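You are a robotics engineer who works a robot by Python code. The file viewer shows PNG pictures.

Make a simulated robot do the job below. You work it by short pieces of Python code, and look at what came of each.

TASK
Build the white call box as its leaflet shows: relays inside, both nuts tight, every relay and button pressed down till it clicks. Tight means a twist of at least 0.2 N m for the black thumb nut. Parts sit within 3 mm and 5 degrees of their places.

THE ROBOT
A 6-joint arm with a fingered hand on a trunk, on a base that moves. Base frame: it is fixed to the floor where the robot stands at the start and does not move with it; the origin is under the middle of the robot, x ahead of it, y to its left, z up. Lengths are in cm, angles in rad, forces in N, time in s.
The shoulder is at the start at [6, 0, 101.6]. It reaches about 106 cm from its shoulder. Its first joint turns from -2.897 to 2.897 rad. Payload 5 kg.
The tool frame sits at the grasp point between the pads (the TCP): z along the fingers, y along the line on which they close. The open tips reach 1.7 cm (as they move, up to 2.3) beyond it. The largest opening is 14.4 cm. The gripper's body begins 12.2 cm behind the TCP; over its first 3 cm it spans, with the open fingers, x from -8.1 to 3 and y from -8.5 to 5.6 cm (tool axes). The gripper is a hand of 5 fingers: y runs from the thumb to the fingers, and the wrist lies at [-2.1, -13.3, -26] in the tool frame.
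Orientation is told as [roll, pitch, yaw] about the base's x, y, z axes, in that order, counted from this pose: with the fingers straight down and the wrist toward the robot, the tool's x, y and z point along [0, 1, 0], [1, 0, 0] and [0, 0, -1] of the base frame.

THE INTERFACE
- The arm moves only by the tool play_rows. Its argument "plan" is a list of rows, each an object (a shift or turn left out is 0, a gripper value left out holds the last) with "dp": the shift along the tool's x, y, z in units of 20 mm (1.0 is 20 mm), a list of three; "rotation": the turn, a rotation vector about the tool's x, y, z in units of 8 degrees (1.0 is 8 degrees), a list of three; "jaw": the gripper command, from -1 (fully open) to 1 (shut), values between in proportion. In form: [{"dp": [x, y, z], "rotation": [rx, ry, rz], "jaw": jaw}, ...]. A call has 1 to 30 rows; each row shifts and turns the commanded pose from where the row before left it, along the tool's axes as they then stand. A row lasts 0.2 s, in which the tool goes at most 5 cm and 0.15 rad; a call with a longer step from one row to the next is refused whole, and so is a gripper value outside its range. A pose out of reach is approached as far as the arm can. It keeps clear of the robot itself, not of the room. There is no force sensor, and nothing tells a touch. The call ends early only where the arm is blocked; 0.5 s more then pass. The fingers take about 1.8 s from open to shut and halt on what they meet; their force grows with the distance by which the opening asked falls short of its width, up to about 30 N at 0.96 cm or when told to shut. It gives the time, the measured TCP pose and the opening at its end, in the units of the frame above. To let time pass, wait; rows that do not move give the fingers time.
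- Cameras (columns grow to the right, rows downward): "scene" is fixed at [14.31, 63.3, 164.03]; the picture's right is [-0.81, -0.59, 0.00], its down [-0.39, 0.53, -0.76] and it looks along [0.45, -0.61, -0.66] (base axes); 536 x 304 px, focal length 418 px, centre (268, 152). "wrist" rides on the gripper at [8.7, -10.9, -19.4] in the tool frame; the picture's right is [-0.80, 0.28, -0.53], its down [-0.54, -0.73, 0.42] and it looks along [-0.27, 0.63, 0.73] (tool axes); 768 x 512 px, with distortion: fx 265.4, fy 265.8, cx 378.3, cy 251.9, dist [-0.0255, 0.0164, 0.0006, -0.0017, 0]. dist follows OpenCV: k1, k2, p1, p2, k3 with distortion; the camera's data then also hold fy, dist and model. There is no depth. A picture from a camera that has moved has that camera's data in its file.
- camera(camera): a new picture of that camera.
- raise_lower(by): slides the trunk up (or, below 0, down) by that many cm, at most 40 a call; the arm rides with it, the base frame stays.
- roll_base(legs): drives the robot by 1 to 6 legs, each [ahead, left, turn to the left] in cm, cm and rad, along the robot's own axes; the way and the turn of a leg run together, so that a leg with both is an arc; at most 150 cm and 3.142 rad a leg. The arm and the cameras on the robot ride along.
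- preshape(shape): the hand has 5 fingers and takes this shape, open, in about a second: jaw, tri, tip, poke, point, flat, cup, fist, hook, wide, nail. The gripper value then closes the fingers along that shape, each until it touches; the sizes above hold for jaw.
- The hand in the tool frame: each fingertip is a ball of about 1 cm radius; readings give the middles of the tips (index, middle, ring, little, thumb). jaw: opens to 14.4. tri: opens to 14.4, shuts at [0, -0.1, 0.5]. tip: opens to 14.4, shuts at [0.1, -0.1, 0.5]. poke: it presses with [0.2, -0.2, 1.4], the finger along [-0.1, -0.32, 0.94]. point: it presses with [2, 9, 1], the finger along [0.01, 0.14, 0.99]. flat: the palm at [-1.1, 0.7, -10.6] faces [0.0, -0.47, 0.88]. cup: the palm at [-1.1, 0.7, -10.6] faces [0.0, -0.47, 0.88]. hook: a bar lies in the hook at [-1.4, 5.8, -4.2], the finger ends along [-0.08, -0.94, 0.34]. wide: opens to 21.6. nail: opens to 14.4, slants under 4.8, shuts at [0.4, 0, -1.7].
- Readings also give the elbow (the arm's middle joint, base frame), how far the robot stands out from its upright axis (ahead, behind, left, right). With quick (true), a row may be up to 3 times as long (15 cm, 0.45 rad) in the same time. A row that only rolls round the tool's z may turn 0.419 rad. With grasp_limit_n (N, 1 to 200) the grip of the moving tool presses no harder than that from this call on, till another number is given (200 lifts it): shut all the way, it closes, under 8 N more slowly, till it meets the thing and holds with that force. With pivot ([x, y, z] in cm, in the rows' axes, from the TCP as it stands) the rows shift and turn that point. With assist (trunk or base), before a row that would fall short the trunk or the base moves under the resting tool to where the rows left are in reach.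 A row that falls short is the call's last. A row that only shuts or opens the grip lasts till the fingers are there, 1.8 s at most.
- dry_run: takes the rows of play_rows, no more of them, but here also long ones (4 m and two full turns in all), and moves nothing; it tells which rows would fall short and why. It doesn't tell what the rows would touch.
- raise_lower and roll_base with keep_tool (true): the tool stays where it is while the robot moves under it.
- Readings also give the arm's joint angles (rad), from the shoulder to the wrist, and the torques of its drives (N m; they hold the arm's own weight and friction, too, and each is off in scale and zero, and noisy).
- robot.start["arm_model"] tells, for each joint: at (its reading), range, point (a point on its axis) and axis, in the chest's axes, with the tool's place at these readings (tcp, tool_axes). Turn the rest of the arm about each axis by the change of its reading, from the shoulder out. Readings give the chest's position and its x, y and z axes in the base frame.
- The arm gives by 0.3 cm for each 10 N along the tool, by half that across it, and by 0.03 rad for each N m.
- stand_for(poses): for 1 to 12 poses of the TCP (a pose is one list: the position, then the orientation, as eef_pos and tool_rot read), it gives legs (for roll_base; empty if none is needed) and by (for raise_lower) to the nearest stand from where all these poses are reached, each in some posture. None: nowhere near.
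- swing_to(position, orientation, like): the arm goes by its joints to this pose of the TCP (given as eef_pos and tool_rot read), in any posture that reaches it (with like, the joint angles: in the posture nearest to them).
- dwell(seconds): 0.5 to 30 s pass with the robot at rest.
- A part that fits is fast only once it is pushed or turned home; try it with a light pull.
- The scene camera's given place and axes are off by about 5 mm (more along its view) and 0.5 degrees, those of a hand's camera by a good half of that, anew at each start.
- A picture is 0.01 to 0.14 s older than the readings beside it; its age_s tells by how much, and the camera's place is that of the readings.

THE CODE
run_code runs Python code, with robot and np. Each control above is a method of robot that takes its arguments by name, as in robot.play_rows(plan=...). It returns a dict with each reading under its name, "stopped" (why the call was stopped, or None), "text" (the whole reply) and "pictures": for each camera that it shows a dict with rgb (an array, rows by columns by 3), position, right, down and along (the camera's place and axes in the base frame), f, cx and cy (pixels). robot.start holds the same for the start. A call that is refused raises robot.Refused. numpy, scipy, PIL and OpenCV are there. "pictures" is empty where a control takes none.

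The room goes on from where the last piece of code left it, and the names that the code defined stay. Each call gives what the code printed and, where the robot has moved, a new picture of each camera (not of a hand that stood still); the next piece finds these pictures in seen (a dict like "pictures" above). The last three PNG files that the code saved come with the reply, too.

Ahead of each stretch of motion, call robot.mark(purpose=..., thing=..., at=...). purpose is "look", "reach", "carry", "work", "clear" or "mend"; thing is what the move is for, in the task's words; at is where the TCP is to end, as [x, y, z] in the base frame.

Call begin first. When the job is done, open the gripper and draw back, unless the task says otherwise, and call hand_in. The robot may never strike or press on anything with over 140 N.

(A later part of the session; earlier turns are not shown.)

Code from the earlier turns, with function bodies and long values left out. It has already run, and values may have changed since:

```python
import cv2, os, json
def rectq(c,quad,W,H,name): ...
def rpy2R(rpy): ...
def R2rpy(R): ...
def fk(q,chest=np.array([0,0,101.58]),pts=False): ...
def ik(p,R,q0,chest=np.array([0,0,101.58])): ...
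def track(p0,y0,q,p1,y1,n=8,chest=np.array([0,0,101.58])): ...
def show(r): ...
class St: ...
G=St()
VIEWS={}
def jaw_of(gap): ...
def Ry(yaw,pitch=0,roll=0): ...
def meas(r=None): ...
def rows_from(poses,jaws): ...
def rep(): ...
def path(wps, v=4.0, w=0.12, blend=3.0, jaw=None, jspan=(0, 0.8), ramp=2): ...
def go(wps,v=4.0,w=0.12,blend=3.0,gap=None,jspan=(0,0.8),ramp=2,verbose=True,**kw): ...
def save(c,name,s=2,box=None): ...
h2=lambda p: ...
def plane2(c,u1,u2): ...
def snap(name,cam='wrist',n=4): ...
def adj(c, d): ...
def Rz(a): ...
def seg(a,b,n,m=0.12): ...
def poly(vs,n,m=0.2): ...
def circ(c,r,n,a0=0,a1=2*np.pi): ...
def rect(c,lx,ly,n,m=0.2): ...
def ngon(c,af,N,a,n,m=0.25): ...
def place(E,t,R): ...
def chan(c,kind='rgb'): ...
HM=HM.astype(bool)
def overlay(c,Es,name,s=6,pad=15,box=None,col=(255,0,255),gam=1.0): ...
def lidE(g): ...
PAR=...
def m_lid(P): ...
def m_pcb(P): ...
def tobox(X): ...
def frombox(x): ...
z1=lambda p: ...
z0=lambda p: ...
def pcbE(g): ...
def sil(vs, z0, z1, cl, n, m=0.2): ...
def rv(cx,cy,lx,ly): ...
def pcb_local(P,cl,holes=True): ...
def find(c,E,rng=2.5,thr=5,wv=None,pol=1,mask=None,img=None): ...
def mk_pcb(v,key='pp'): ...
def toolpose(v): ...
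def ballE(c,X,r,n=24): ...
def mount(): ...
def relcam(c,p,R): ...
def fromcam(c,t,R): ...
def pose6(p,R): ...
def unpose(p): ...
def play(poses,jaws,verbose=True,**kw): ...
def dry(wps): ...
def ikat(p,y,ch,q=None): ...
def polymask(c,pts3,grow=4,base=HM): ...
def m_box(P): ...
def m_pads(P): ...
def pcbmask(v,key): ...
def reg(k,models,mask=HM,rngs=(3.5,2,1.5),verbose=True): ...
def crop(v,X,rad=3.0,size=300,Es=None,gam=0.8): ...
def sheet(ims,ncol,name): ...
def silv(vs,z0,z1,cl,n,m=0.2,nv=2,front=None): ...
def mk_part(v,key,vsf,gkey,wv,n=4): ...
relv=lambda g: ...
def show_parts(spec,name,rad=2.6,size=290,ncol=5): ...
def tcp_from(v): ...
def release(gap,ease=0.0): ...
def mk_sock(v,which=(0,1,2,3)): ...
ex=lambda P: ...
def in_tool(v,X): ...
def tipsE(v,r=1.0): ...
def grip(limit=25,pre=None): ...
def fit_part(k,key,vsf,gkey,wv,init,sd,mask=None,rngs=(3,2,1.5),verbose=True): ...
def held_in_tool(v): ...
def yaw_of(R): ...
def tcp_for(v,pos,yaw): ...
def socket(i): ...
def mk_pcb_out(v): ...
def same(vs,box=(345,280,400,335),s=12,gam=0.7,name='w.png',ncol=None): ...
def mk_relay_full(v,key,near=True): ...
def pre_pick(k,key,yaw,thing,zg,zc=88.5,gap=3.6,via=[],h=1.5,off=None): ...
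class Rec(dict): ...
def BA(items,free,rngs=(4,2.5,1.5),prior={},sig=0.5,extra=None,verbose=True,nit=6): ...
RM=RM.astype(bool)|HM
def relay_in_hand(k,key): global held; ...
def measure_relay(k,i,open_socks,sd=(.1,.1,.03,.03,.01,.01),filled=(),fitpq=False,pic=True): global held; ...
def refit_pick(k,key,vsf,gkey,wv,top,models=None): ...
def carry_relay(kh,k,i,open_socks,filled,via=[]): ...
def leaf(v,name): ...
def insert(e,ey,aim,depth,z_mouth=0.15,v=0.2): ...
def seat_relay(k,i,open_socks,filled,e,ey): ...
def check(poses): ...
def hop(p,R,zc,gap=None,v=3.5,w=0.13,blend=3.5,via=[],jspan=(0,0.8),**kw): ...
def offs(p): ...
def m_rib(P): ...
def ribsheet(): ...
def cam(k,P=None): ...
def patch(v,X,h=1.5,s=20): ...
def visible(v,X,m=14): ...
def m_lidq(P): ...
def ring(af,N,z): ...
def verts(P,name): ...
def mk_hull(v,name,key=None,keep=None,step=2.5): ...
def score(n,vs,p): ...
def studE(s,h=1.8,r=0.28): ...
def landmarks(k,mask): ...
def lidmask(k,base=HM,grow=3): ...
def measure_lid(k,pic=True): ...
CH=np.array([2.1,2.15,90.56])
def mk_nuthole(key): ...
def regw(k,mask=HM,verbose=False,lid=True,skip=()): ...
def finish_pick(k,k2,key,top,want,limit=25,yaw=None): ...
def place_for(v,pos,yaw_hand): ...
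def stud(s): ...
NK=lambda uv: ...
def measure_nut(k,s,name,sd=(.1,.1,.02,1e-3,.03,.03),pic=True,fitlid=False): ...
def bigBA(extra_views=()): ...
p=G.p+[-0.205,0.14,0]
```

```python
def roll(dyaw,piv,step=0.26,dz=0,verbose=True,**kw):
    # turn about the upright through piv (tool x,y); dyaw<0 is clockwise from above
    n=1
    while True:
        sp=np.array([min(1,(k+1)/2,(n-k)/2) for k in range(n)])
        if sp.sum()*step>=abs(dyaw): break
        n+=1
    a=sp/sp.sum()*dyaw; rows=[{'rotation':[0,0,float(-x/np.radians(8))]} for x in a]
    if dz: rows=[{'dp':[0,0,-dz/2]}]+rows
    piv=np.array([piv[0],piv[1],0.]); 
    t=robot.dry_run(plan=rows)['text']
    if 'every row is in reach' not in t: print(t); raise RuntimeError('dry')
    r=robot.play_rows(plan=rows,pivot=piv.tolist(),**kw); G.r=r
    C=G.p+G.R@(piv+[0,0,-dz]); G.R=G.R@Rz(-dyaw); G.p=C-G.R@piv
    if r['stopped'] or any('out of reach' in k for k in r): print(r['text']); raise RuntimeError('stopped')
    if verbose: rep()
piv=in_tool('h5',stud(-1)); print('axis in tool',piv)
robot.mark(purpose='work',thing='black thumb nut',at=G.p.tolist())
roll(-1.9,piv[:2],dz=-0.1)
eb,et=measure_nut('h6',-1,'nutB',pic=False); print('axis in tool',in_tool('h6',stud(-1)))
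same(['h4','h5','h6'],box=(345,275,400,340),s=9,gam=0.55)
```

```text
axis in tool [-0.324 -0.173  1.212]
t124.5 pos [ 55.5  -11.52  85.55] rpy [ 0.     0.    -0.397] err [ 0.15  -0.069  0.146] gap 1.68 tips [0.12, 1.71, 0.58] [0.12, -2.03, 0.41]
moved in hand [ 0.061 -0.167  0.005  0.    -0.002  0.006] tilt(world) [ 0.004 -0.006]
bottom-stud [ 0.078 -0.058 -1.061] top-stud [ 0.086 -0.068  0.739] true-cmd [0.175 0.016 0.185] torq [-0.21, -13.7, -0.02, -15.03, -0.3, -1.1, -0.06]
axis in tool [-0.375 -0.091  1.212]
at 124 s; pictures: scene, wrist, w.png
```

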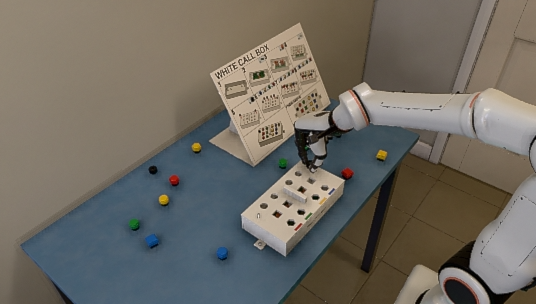

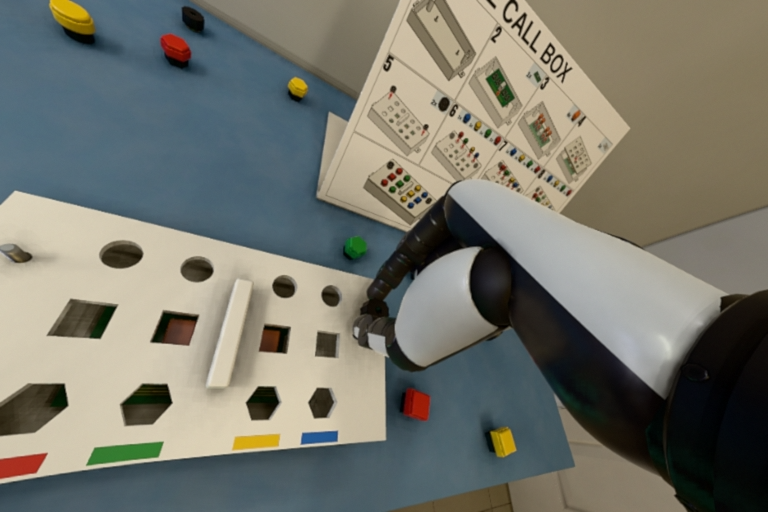

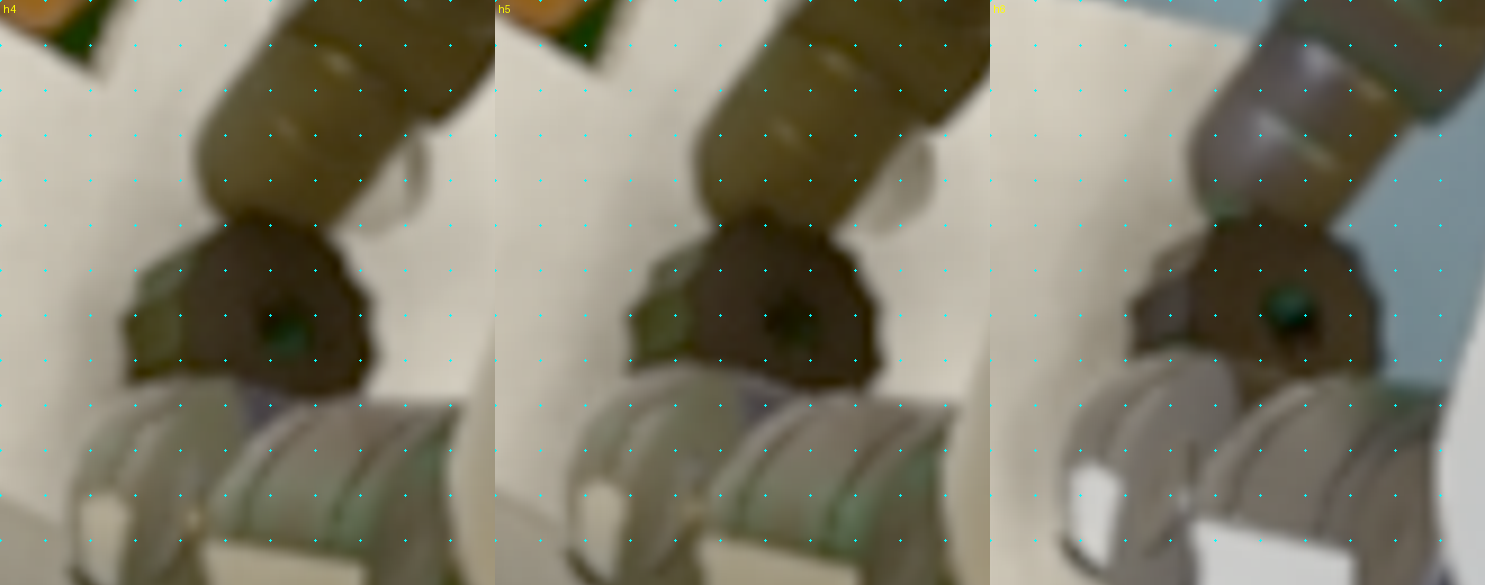

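```python
def nut_height(k,s,name,z0=-0.93,keep=NK,mask=None):
    S=stud(s); PAR['nz']=np.r_[S[:2],S[2]+z0+0.22,0]
    sd=BA([(k,mk_nuthole('nz'),mask),(k,mk_hull(k,name,'nz',keep),mask)],['nz'],(2.5,1.5,1.2),prior={'nz':(PAR['nz'].copy(),np.array([.02,.02,.5,1e-3]))},sig=0.3,verbose=False)
    z=PAR['nz'][2]-0.22-S[2]; print(k,'nut bottom vs stud top %.3f (gap to lid %.3f)'%(z,z+1.33),'lat',PAR['nz'][:2]-S[:2],'top in tool',in_tool(k,PAR['nz'][:3]+[0,0,1.58])); return z
for k in ('h4','h5','h6'): nut_height(k,-1,'nutB')
roll(-2.3,(-0.3,-0.1))
k='h7'; snap(k); regw(k,RM,verbose=True); nut_height(k,-1,'nutB'); print(G.r['joint angles'],G.r['joint torques'],G.r["joints allow a turn about the tool's z of"])
same(['h5','h6','h7'],box=(345,275,400,340),s=9,gam=0.55)
```

```text
h4 nut bottom vs stud top -0.943 (gap to lid 0.387) lat [ 0.014 -0.006] top in tool [-0.266 -0.197  0.468]
h5 nut bottom vs stud top -0.921 (gap to lid 0.409) lat [0.002 0.002] top in tool [-0.326 -0.171  0.334]
h6 nut bottom vs stud top -0.924 (gap to lid 0.406) lat [0.022 0.012] top in tool [-0.351 -0.075  0.336]
t127.0 pos [ 55.38 -12.1   85.53] rpy [ 0.009 -0.009 -2.698] err [ 0.201 -0.097  0.126] gap 1.67 tips [0.12, 1.71, 0.58] [0.0, -2.0, 0.31]
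h7/m_lidq n115 0.15 | h7/red_r n42 0.15 | h7/grn_s n45 0.27 | h7/red_s n26 0.17 | h7/grn_h n41 0.12 | h7/yel_s n21 0.22 | h7/blu_r n30 0.35
v_h7 [ 0.1947  0.1256 -0.0855 -0.0001 -0.0035 -0.0025] sd [0.018 0.02  0.009 0.001 0.001 0.   ]
h7 nut bottom vs stud top -0.969 (gap to lid 0.361) lat [ 0.002 -0.   ] top in tool [-0.35  -0.065  0.303]
[0.11, 0.438, 0.0, 1.457, -1.162, 2.272, 1.784] [-2.29, -24.77, 0.42, -12.33, 0.37, 0.89, -0.35] [1.571, -2.094]
at 127 s; pictures: scene, wrist, w.png
```

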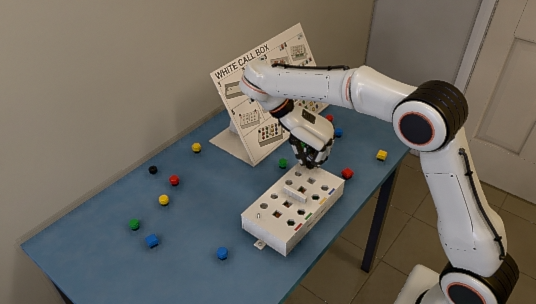

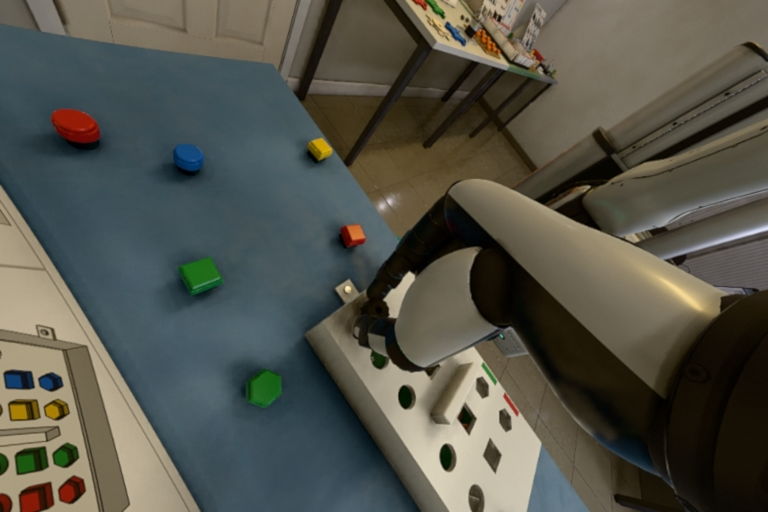

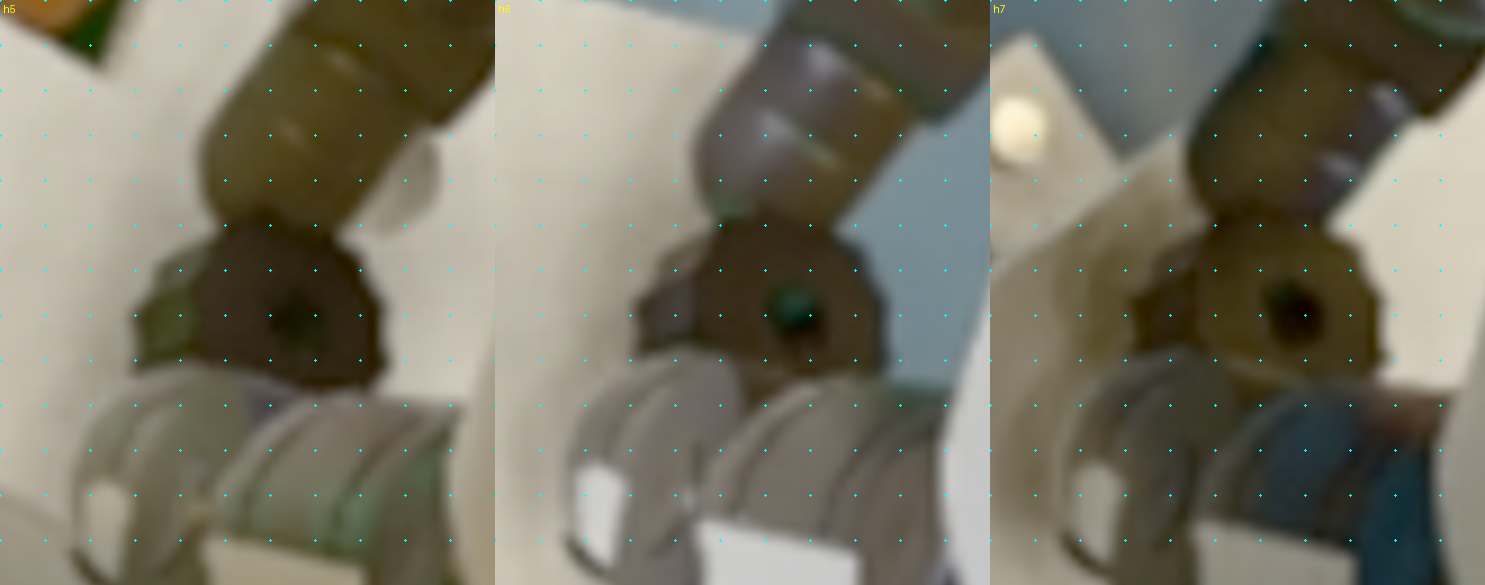

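```python
X=frombox((3,-11.2,3.1)); q=np.array(G.r['joint angles']); s=''
for y in np.arange(-2.7,-4.8,-0.15):
    q,e=ik(X,Ry(y),q,CH); s+=f'{y:.2f}:{q[4]:.2f},{q[5]:.2f},{q[6]:.2f},e{e:.1f} ; '
print(s)
G.yaw=-2.7
def windback(s,yaw_to,ztcp,off,gap=3.9):
    # open, turn back about the stud and end centred on it
    release(gap)
    d=yaw_to-G.yaw; Rn=G.R@Rz(-d); S=stud(s); pn=np.r_[S[:2],ztcp]-Rn@np.array([0.04,-0.1,0])-off
    A=(G.R-Rn)[:2,:2]
    if abs(np.linalg.det(A))>0.3:
        piv=np.linalg.solve(A,(pn-G.p)[:2]); roll(d,piv,step=0.4,dz=pn[2]-G.p[2] if abs(pn[2]-G.p[2])>0.02 else 0)
    else:
        roll(d,(0,0),step=0.4,verbose=False); go([(pn,G.R)],ramp=0)
    G.yaw=yaw_to
windback(-1,1.6,85.52,np.array([0.24,-0.06,-0.05]))
k='h8'; snap(k); regw(k,HM); nut_height(k,-1,'nutB',keep=None,mask=None); print('true-cmd',tcp_from(k)[0]-G.p,G.r['joint torques'])
sc=snap('sc5','scene',8)
sheet([crop(k,PAR['nz'][:3]+[0,0,0.8],2.5,700,[mk_hull(k,'nutB','nz')(PAR)[0]],gam=0.6),crop('sc5',PAR['nz'][:3]+[0,0,0.8],3.5,700,gam=0.6)],2,'w.png')
```

```text
-2.70:-1.15,2.27,1.79,e0.0 ; -2.85:-1.14,2.36,1.84,e0.0 ; -3.00:-1.12,2.43,1.90,e0.0 ; -3.15:-1.10,2.49,1.97,e0.0 ; -3.30:-1.05,2.53,2.06,e0.0 ; -3.45:-0.99,2.54,2.17,e0.0 ; -3.60:-0.90,2.53,2.31,e0.0 ; -3.75:-0.79,2.49,2.46,e0.0 ; -3.90:-0.68,2.43,2.62,e0.0 ; -4.05:-0.56,2.35,2.79,e0.0 ; -4.20:-0.44,2.26,2.96,e0.0 ; -4.35:-0.38,2.27,3.00,e2.1 ; -4.50:-0.36,2.32,3.00,e5.0 ; -4.65:-0.33,2.37,3.00,e8.0 ; 
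t133.2 pos [ 55.17 -11.94  85.59] rpy [-0.008  0.006  1.605] err [ 0.073 -0.359  0.02 ] gap 3.62 tips [0.07, 2.9, 0.57] [-0.02, -3.09, 0.49]
h8 nut bottom vs stud top -0.997 (gap to lid 0.333) lat [ 0.006 -0.002] top in tool [-0.011  0.048  0.312]
true-cmd [ 0.198 -0.209 -0.08 ] [-0.31, -25.29, 0.18, -14.66, 1.69, 1.56, 0.06]
at 133 s; pictures: scene, wrist, w.png
```

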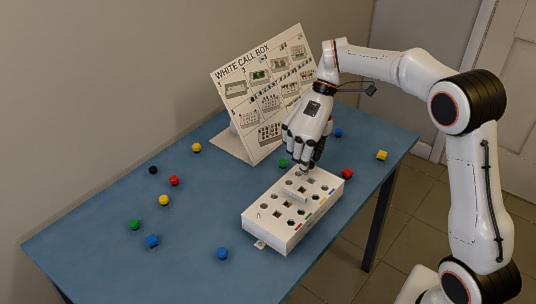

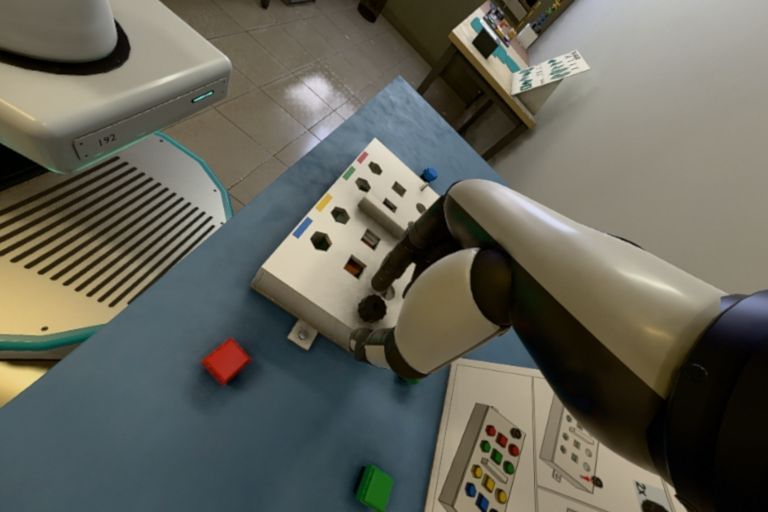

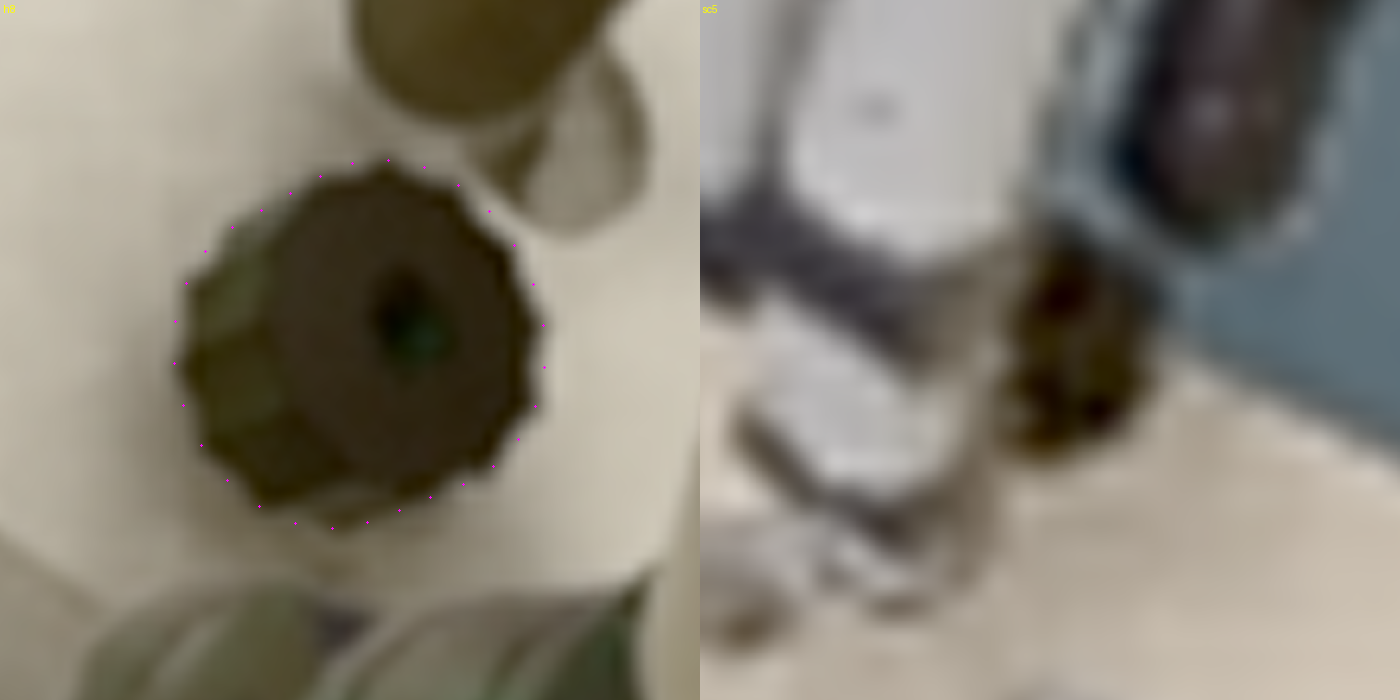

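```python
def stroke(k,s,name,dyaw,z0,limit=25,dz=-0.08,close=True,piv=(0.0,0.0),pre=None):
    if close: grip(limit,pre)
    roll(dyaw,piv,dz=dz,step=0.3); G.yaw+=dyaw
    snap(k); regw(k,RM); z=nut_height(k,s,name,z0); print('true-cmd',tcp_from(k)[0]-G.p,G.r['joint torques']); return z
z=stroke('h9',-1,'nutB',-5.4,-1.05)
same(['h7','h9'],box=(345,275,400,340),s=9,gam=0.55)
```

```text
t134.7 pos [ 55.05 -11.79  85.42] rpy [0.    0.    1.599] err [-0.047 -0.209 -0.15 ] gap 1.52 tips [0.74, 1.57, 0.65] [-0.36, -2.03, 0.35]
t140.0 pos [ 54.85 -12.36  85.59] rpy [0.014 0.    2.486] err [-0.247 -0.779  0.1  ] gap 0.31 tips [0.11, 1.52, 0.73] [0.58, -1.56, 0.51]
h9 nut bottom vs stud top -1.133 (gap to lid 0.197) lat [-0.012 -0.005] top in tool [-0.675 -0.038  0.394]
true-cmd [-0.244 -0.675 -0.043] [-7.75, -26.26, -0.48, -15.25, 4.94, 2.17, -1.11]
at 140 s; pictures: scene, wrist, w.png
```

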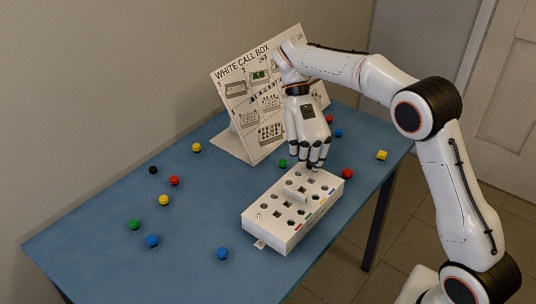

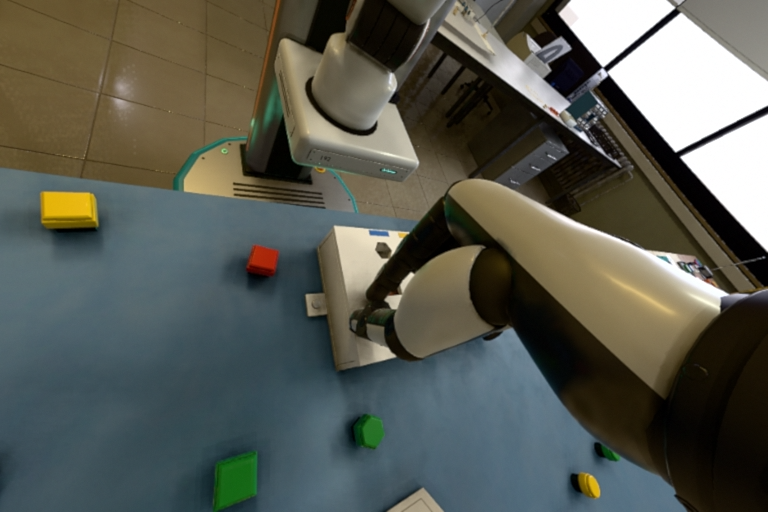

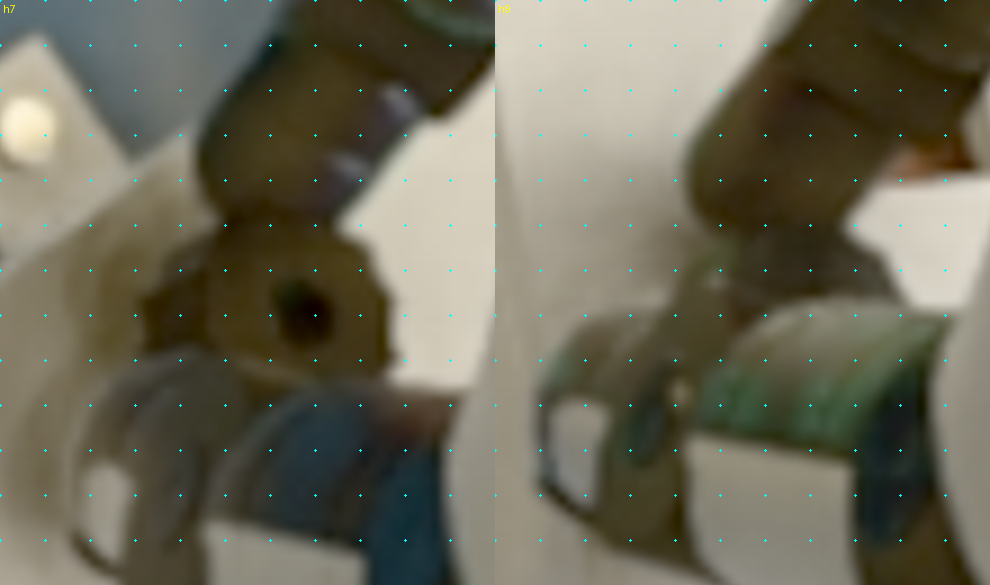

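```python
robot.mark(purpose='mend',thing='black thumb nut',at=(G.p+[0,0,2.6]).tolist())
release(4.6); print(G.r['joint torques'])
go([(G.p+[0,0,2.6],G.R)],v=1.5,ramp=0)
r=robot.preshape(shape='tri'); G.r=r; G.jaw=-1; print(r['fingertips'],r['finger_gap'])
def roll(dyaw,piv,step=0.26,dz=0,verbose=True,gap=None,**kw):
    n=1
    while True:
        sp=np.array([min(1,(k+1)/2,(n-k)/2) for k in range(n)])
        if sp.sum()*step>=abs(dyaw): break
        n+=1
    a=sp/sp.sum()*dyaw; rows=[{'rotation':[0,0,float(-x/np.radians(8))]} for x in a]
    if gap is not None:
        j1=jaw_of(gap)
        for i,row in enumerate(rows): row['jaw']=float(G.jaw+(j1-G.jaw)*min(1,(i+1)/(0.8*n)))
        G.jaw=j1
    if dz: rows=[{'dp':[0,0,-dz/2]}]+rows
    piv=np.array([piv[0],piv[1],0.])
    t=robot.dry_run(plan=rows)['text']
    if 'every row is in reach' not in t: print(t); raise RuntimeError('dry')
    r=robot.play_rows(plan=rows,pivot=piv.tolist(),**kw); G.r=r
    C=G.p+G.R@(piv+[0,0,-dz]); G.R=G.R@Rz(-dyaw); G.p=C-G.R@piv
    if r['stopped'] or any('out of reach' in k for k in r): print(r['text']); raise RuntimeError('stopped')
    if verbose: rep()
roll(5.4,(0,0),step=0.4,gap=4.0); G.yaw=1.6; print(G.r['fingertips'])
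k='h10'; snap(k); regw(k,HM); nut_height(k,-1,'nutB',-1.05,keep=None); print('true-cmd',tcp_from(k)[0]-G.p,G.r['joint torques'])
sheet([crop(k,PAR['nz'][:3]+[0,0,0.8],5,800,[mk_hull(k,'nutB','nz')(PAR)[0]],gam=0.6)],1,'w.png')
```

```text
[-0.67, -28.35, -0.39, -13.55, 0.45, 1.33, -0.04]
t142.7 pos [ 55.19 -11.81  88.1 ] rpy [ 0.003 -0.003  2.487] err [ 0.093 -0.229  0.01 ] gap 4.52 tips [0.05, 3.35, 0.64] [-0.04, -3.33, 0.4]
[[1.2, 8.09, 0.53], [-1.33, 7.43, 0.63], [-3.68, -0.99, -7.79], [-5.2, -1.23, -8.77], [-0.03, -8.36, 0.31]] 13.5
t148.1 pos [ 55.2  -11.8   88.08] rpy [-0.004 -0.002  1.603] err [ 0.103 -0.219 -0.01 ] gap 3.74 tips [1.18, 3.05, 0.45] [-0.05, -3.08, 0.47]
[[1.18, 3.05, 0.45], [-1.23, 2.92, 0.6], [-3.56, -1.01, -7.82], [-5.19, -1.17, -8.81], [-0.05, -3.08, 0.47]]
h10 nut bottom vs stud top -1.088 (gap to lid 0.242) lat [ 0.024 -0.007] top in tool [0.091 0.009 2.985]
true-cmd [ 0.298 -0.182 -0.018] [-0.83, -24.93, 0.25, -15.03, 1.87, 1.68, -0.08]
at 148 s; pictures: scene, wrist, w.png
```

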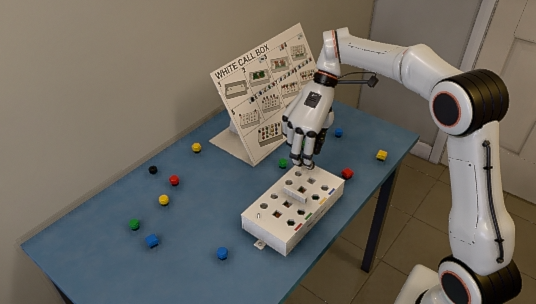

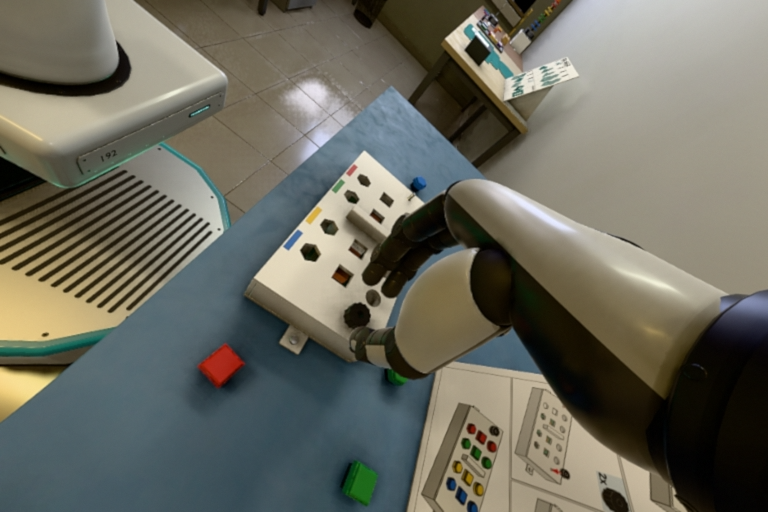

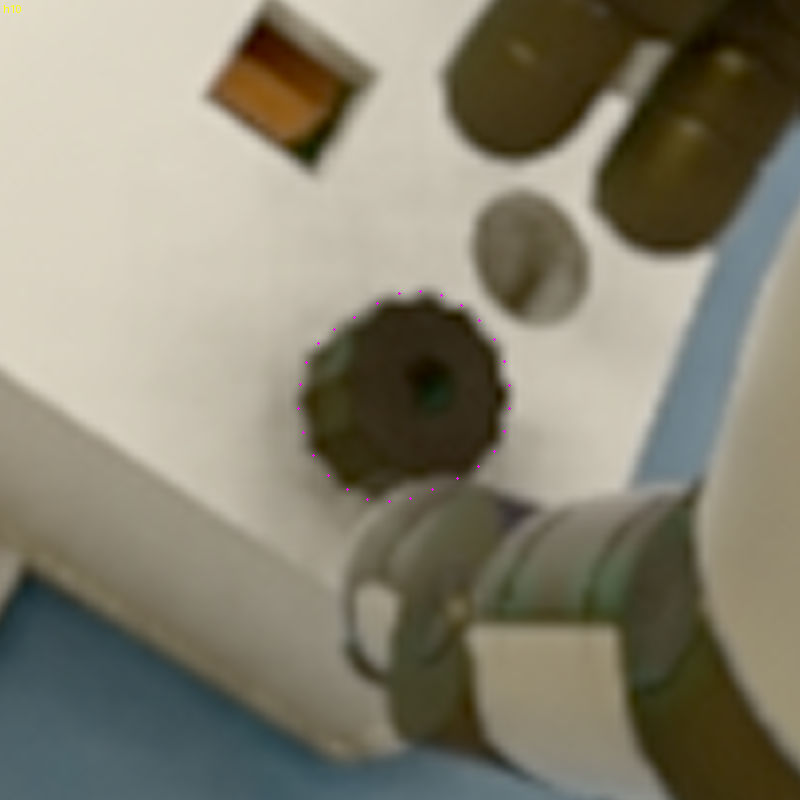

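```python
robot.mark(purpose='work',thing='black thumb nut',at=[55.3,-11.8,85.4])
p,R=tcp_from('h10'); d=R@(in_tool('h10',PAR['nz'][:3]+[0,0,1.58])-np.array([0,0.15,0.3]))
ps,js=path([(G.p+d,G.R)],v=1.0,ramp=1); play(ps+[ps[-1]],js+[1.0],grasp_limit_n=14); print(G.r['fingertips'],G.r['joint torques'])
TM=np.zeros((512,768),np.uint8); cv2.fillPoly(TM,[np.int32([(355,290),(360,255),(385,225),(420,210),(400,300)])],1); TM=TM.astype(bool)|RM
k='h11'; snap(k); regw(k,TM); nut_height(k,-1,'nutB',-1.09); print('true-cmd',tcp_from(k)[0]-G.p)
same(['h11'],box=(340,265,410,345),s=10,gam=0.55)
```

```text
t150.7 pos [ 55.13 -11.96  85.45] rpy [ 0.    -0.003  1.605] err [ 0.101 -0.242  0.046] gap 1.61 tips [1.21, 1.71, 0.65] [0.03, -2.13, 0.49]
[[1.21, 1.71, 0.65], [-1.23, 1.73, 0.57], [-3.52, -1.01, -7.94], [-5.08, -1.07, -8.94], [0.03, -2.13, 0.49]] [1.12, -25.39, -0.57, -15.04, 1.49, 1.53, -0.03]
h11 nut bottom vs stud top -1.072 (gap to lid 0.258) lat [ 0.005 -0.002] top in tool [-0.048  0.124  0.256]
true-cmd [ 0.233 -0.153 -0.046]
at 151 s; pictures: scene, wrist, w.png
```

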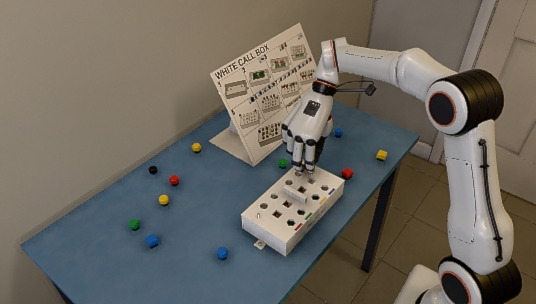

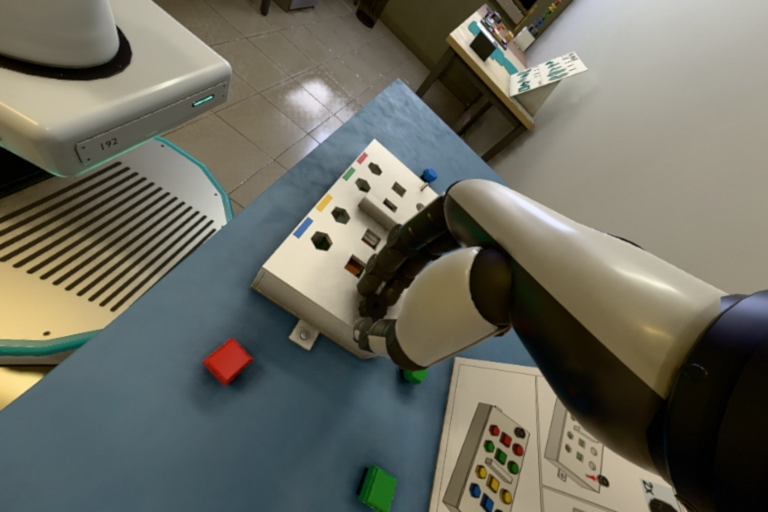

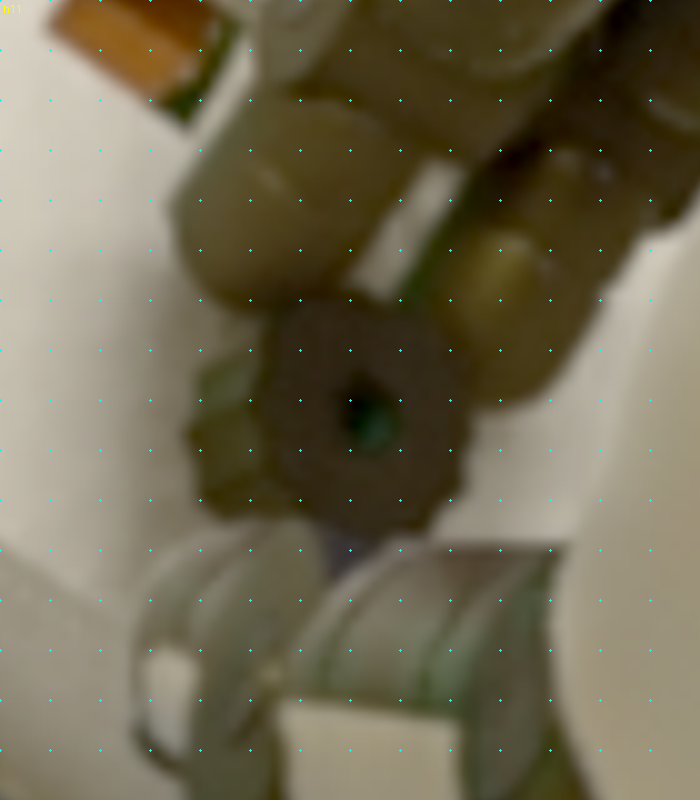

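```python
NK3=lambda uv:((uv[:,1]>300)&(uv[:,1]<317))
def turn(k,s,name,dyaw,z0,dz=0,piv=(-0.02,0.12),**kw):
    roll(dyaw,piv,dz=dz,step=0.3,verbose=False,**kw); G.yaw+=dyaw
    snap(k); regw(k,TM); z=nut_height(k,s,name,z0,NK3); r=G.r; ft=np.array(r['fingertips'])[[0,1,4]]
    print('  yaw %.2f'%G.yaw,'meas %.3f'%r['tool_rot'][2],'gap',r['finger_gap'],'tips',ft.tolist(),'true-cmd',tcp_from(k)[0]-G.p,r['joint torques'])
    bad=abs(ft[2,0])>0.35 or abs(ft[0,0]-1.2)>0.4 or abs(ft[1,0]+1.25)>0.4 or r['finger_gap']<1.0
    return z,bad
z,bad=turn('h12',-1,'nutB',-2.7,-1.1,dz=-0.06)
if not bad: z,bad=turn('h13',-1,'nutB',-2.7,-1.15)
same([v for v in ('h11','h12','h13') if v in VIEWS],box=(345,275,400,340),s=9,gam=0.55)
```

```text
h12 nut bottom vs stud top -1.088 (gap to lid 0.242) lat [ 0.005 -0.004] top in tool [0.061 0.24  0.197]
  yaw -1.10 meas -1.097 gap 1.72 tips [[1.27, 1.7, 0.54], [-1.17, 1.78, 0.53], [0.09, -1.82, 0.27]] true-cmd [ 0.127 -0.081 -0.063] [-0.65, -16.46, -0.11, -15.7, -1.41, -0.37, -0.07]
h13 nut bottom vs stud top -1.165 (gap to lid 0.165) lat [-0.015 -0.005] top in tool [0.032 0.077 0.197]
  yaw -3.80 meas 2.484 gap 1.78 tips [[1.29, 1.53, 0.5], [-1.21, 1.59, 0.5], [-0.08, -2.04, 0.23]] true-cmd [ 0.24  -0.08  -0.138] [-0.56, -28.14, 0.22, -11.98, 0.92, 1.62, 0.02]
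at 157 s; pictures: scene, wrist, w.png
```

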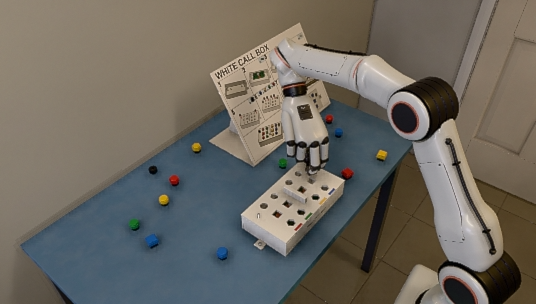

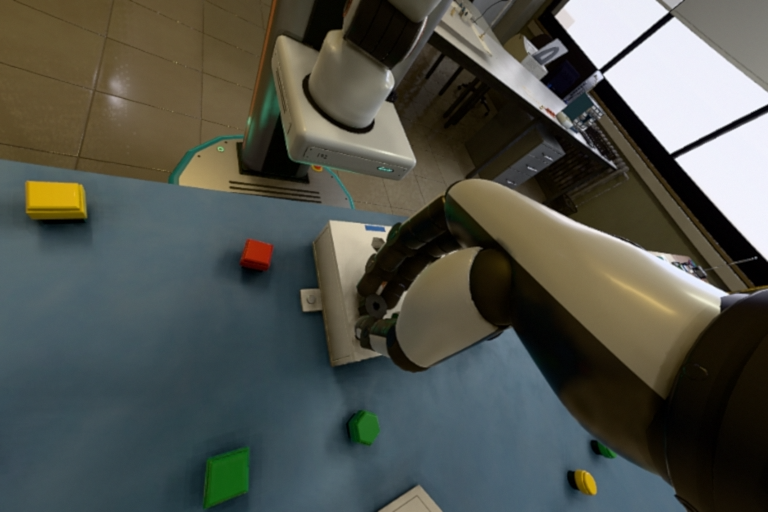

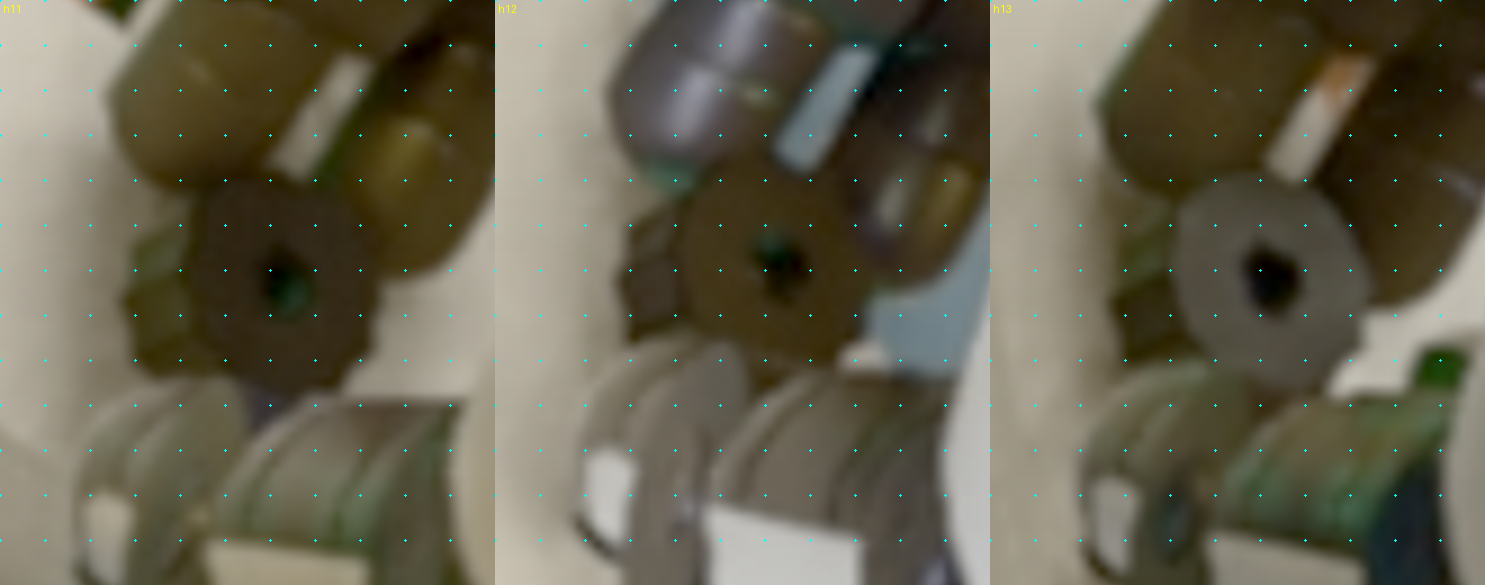

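```python
print(G.p,tcp_from('h13')[0])
def regrip(s,name,k,z0,yaw_to,limit=14,zt=85.3,want=(0.0,0.13)):
    release(3.8)
    roll(yaw_to-G.yaw,want,step=0.4,verbose=False,dz=(zt-G.p[2]) if abs(zt-G.p[2])>0.03 else 0); G.yaw=yaw_to
    snap(k); regw(k,TM); z=nut_height(k,s,name,z0,None); 
    p,R=tcp_from(k); t=in_tool(k,PAR['nz'][:3]+[0,0,1.58]); d=R@np.array([t[0]-want[0],t[1]-want[1],0]); d[2]=max(0,85.27-p[2])
    print('  tcp',p,'corr',d,G.r['joint torques'])
    grip(limit,d if np.linalg.norm(d)>0.08 else None); return z
z=regrip(-1,'nutB','h14',-1.17,1.6,zt=85.33)
z,bad=turn('h15',-1,'nutB',-2.7,-1.2)
if not bad: z,bad=turn('h16',-1,'nutB',-2.7,-1.25)
same([v for v in ('h14','h15','h16') if v in VIEWS],box=(345,275,400,340),s=9,gam=0.55)
```

```text
[ 55.129 -11.687  85.344] [ 55.368 -11.767  85.206]
h14 nut bottom vs stud top -1.151 (gap to lid 0.179) lat [ 0.02 -0.01] top in tool [-0.162  0.071  0.256]
  tcp [ 55.159 -11.829  85.279] corr [ 0.164 -0.053  0.   ] [-0.76, -25.64, -0.29, -14.89, 1.74, 1.75, -0.07]
t164.8 pos [ 55.11 -11.87  85.33] rpy [ 0.002 -0.001  1.604] err [-0.083 -0.08  -0.014] gap 1.66 tips [1.25, 1.64, 0.62] [0.02, -1.97, 0.41]
h15 nut bottom vs stud top -1.193 (gap to lid 0.137) lat [ 0.009 -0.002] top in tool [-0.015  0.136  0.276]
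  yaw -1.10 meas -1.098 gap 1.55 tips [[1.25, 1.64, 0.62], [-1.32, 1.66, 0.48], [-0.01, -1.89, 0.35]] true-cmd [ 0.085 -0.061 -0.087] [1.0, -16.25, 0.21, -15.51, -2.16, -0.62, -0.06]
h16 nut bottom vs stud top -1.258 (gap to lid 0.072) lat [-0.008 -0.   ] top in tool [0.031 0.17  0.282]
  yaw -3.80 meas 2.481 gap 1.78 tips [[1.21, 1.62, 0.53], [-1.32, 1.66, 0.48], [0.08, -1.9, 0.31]] true-cmd [ 0.158 -0.062 -0.147] [-0.75, -29.14, 0.33, -14.91, 1.27, 1.25, -0.32]
at 171 s; pictures: scene, wrist, w.png
```

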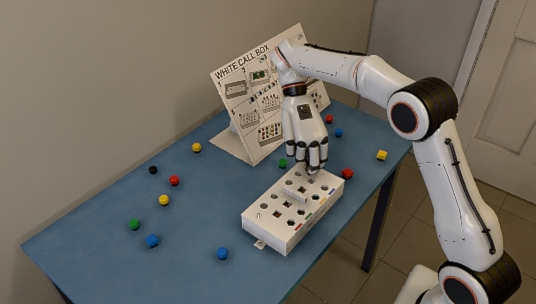

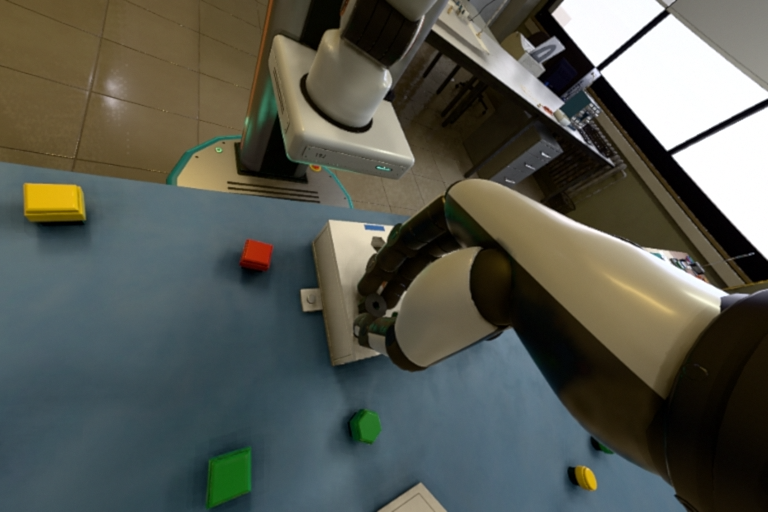

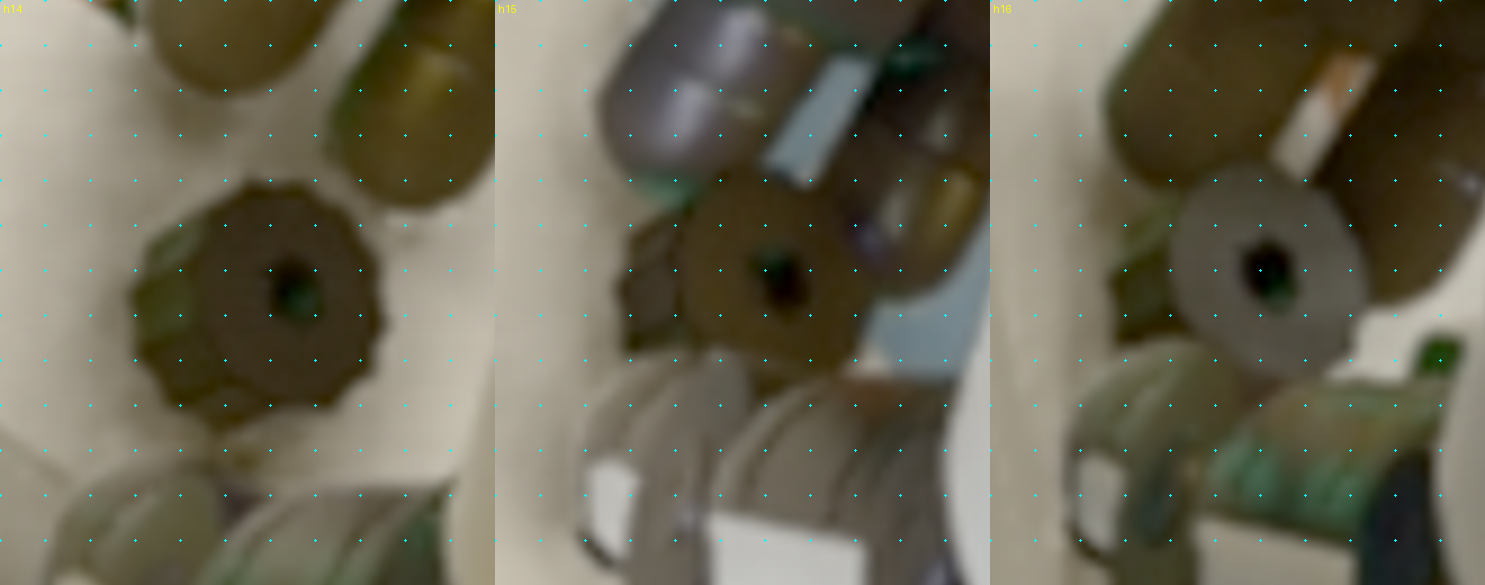

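```python
z=regrip(-1,'nutB','h17',-1.25,1.6,limit=30,zt=85.33); print(G.r['fingertips'])
ks=[]
for j,dy in enumerate((-2.4,-1.0,-0.8,-0.6)):
    k=f'h18_{j}'; ks.append(k); z,bad=turn(k,-1,'nutB',dy,-1.3)
    if bad: break
same(ks,box=(345,275,400,340),s=7,gam=0.55)
```

```text
h17 nut bottom vs stud top -1.269 (gap to lid 0.061) lat [0.001 0.004] top in tool [0.188 0.196 0.349]
  tcp [ 55.495 -11.929  85.254] corr [-0.19   0.06   0.016] [-0.03, -25.44, 0.06, -14.56, 1.67, 1.76, 0.11]
t178.9 pos [ 55.18 -12.17  85.19] rpy [0.001 0.001 1.602] err [ 0.177 -0.421 -0.171] gap 1.53 tips [1.29, 1.48, 0.46] [0.14, -1.79, 0.43]
[[1.29, 1.48, 0.46], [-1.3, 1.72, 0.54], [-3.4, -0.92, -8.72], [-5.15, -0.99, -9.6], [0.14, -1.79, 0.43]]
h18_0 nut bottom vs stud top -1.261 (gap to lid 0.069) lat [0.    0.001] top in tool [-0.044  0.247  0.271]
  yaw -0.80 meas -0.799 gap 1.37 tips [[1.29, 1.48, 0.46], [-1.3, 1.72, 0.54], [0.17, -1.67, 0.45]] true-cmd [ 0.205 -0.007 -0.176] [2.14, -17.49, 0.01, -18.45, -2.43, -0.71, -0.2]
h18_1 nut bottom vs stud top -1.266 (gap to lid 0.064) lat [ 0.002 -0.001] top in tool [-0.048  0.255  0.281]
  yaw -1.80 meas -1.800 gap 1.38 tips [[1.29, 1.48, 0.46], [-1.3, 1.72, 0.54], [0.17, -1.67, 0.45]] true-cmd [ 0.338  0.013 -0.173] [1.85, -23.56, -0.2, -15.08, -3.11, 0.87, -0.05]
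h18_2 nut bottom vs stud top -1.291 (gap to lid 0.039) lat [0.001 0.005] top in tool [-0.046  0.187  0.278]
  yaw -2.60 meas -2.595 gap 1.39 tips [[1.26, 1.4, 0.58], [-1.27, 1.62, 0.55], [0.16, -1.87, 0.38]] true-cmd [ 0.35  -0.092 -0.199] [1.25, -27.87, 0.12, -12.88, -1.7, 1.87, -0.14]
h18_3 nut bottom vs stud top -1.277 (gap to lid 0.053) lat [0.003 0.007] top in tool [-0.13   0.137  0.268]
  yaw -3.20 meas 3.082 gap 1.38 tips [[1.37, 1.26, 0.45], [-1.27, 1.62, 0.55], [-0.05, -1.86, 0.45]] true-cmd [ 0.296 -0.212 -0.193] [-0.85, -31.36, -0.37, -13.33, -0.13, 1.99, 0.08]
at 185 s; pictures: scene, wrist, w.png
```

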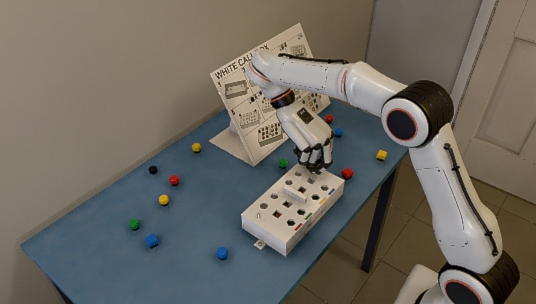

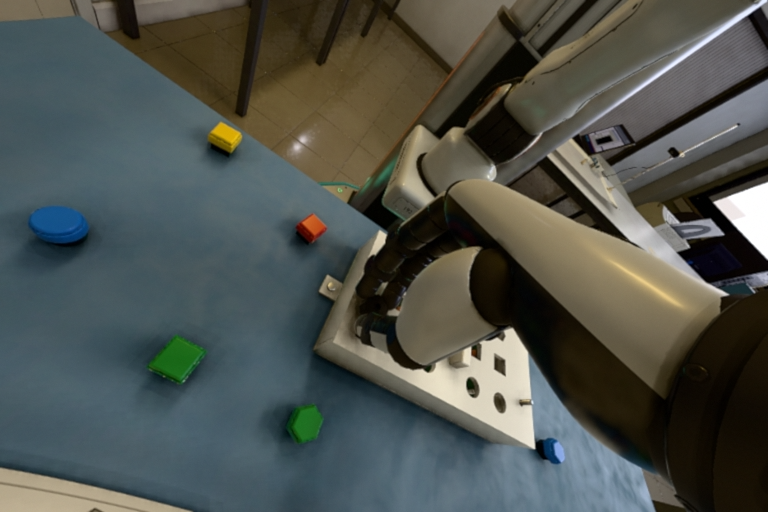

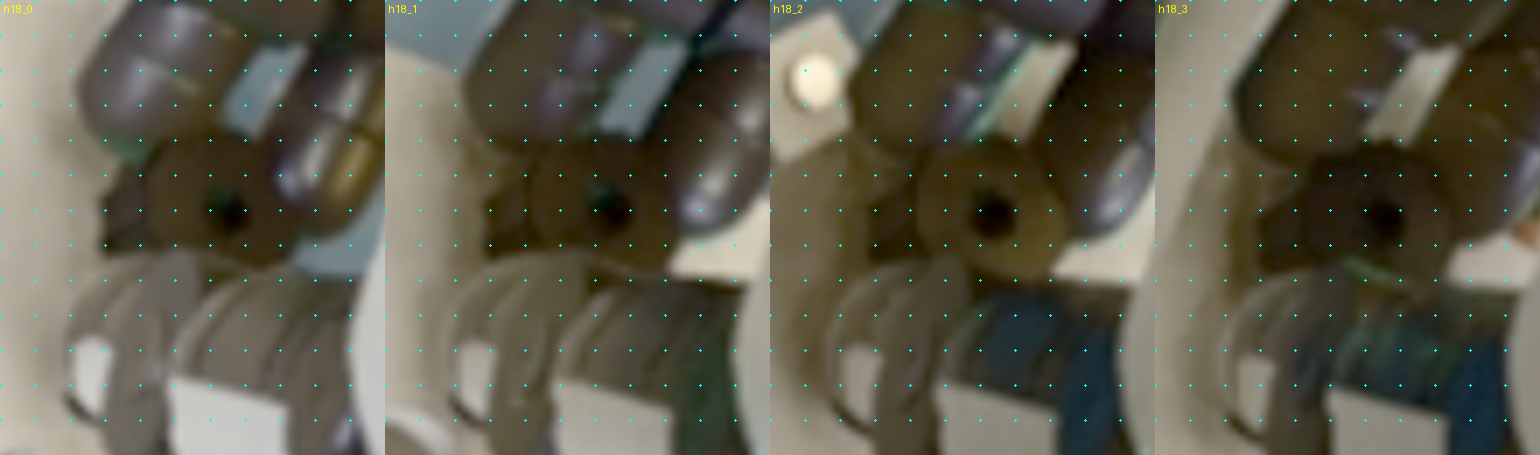

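```python
import inspect
robot.mark(purpose='work',thing='black thumb nut',at=[55.35,-12.0,85.3])
z,bad=turn('nb_t1',-1,'nutB',-0.5,-1.28)
print(z,bad,G.r['joint angles'])
S=stud(-1)
ks=[k for k in VIEWS][-3:]; print(ks)
sheet([crop(k,S+[0,0,0],4,500,gam=0.6) for k in ks],3,'w.png')
```

```text
nb_t1 nut bottom vs stud top -1.297 (gap to lid 0.033) lat [-0.007 -0.005] top in tool [-0.203  0.132  0.267]
  yaw -3.70 meas 2.588 gap 1.36 tips [[1.35, 1.17, 0.35], [-1.35, 1.68, 0.49], [-0.19, -1.95, 0.37]] true-cmd [ 0.193 -0.276 -0.212] [-1.54, -30.66, -0.46, -11.83, 1.55, 3.21, 0.1]
-1.297283187658124 False [0.311, 0.553, 0.0, 1.29, -0.836, 2.496, 2.412]
['h18_2', 'h18_3', 'nb_t1']
at 186 s; pictures: scene, wrist, w.png
```

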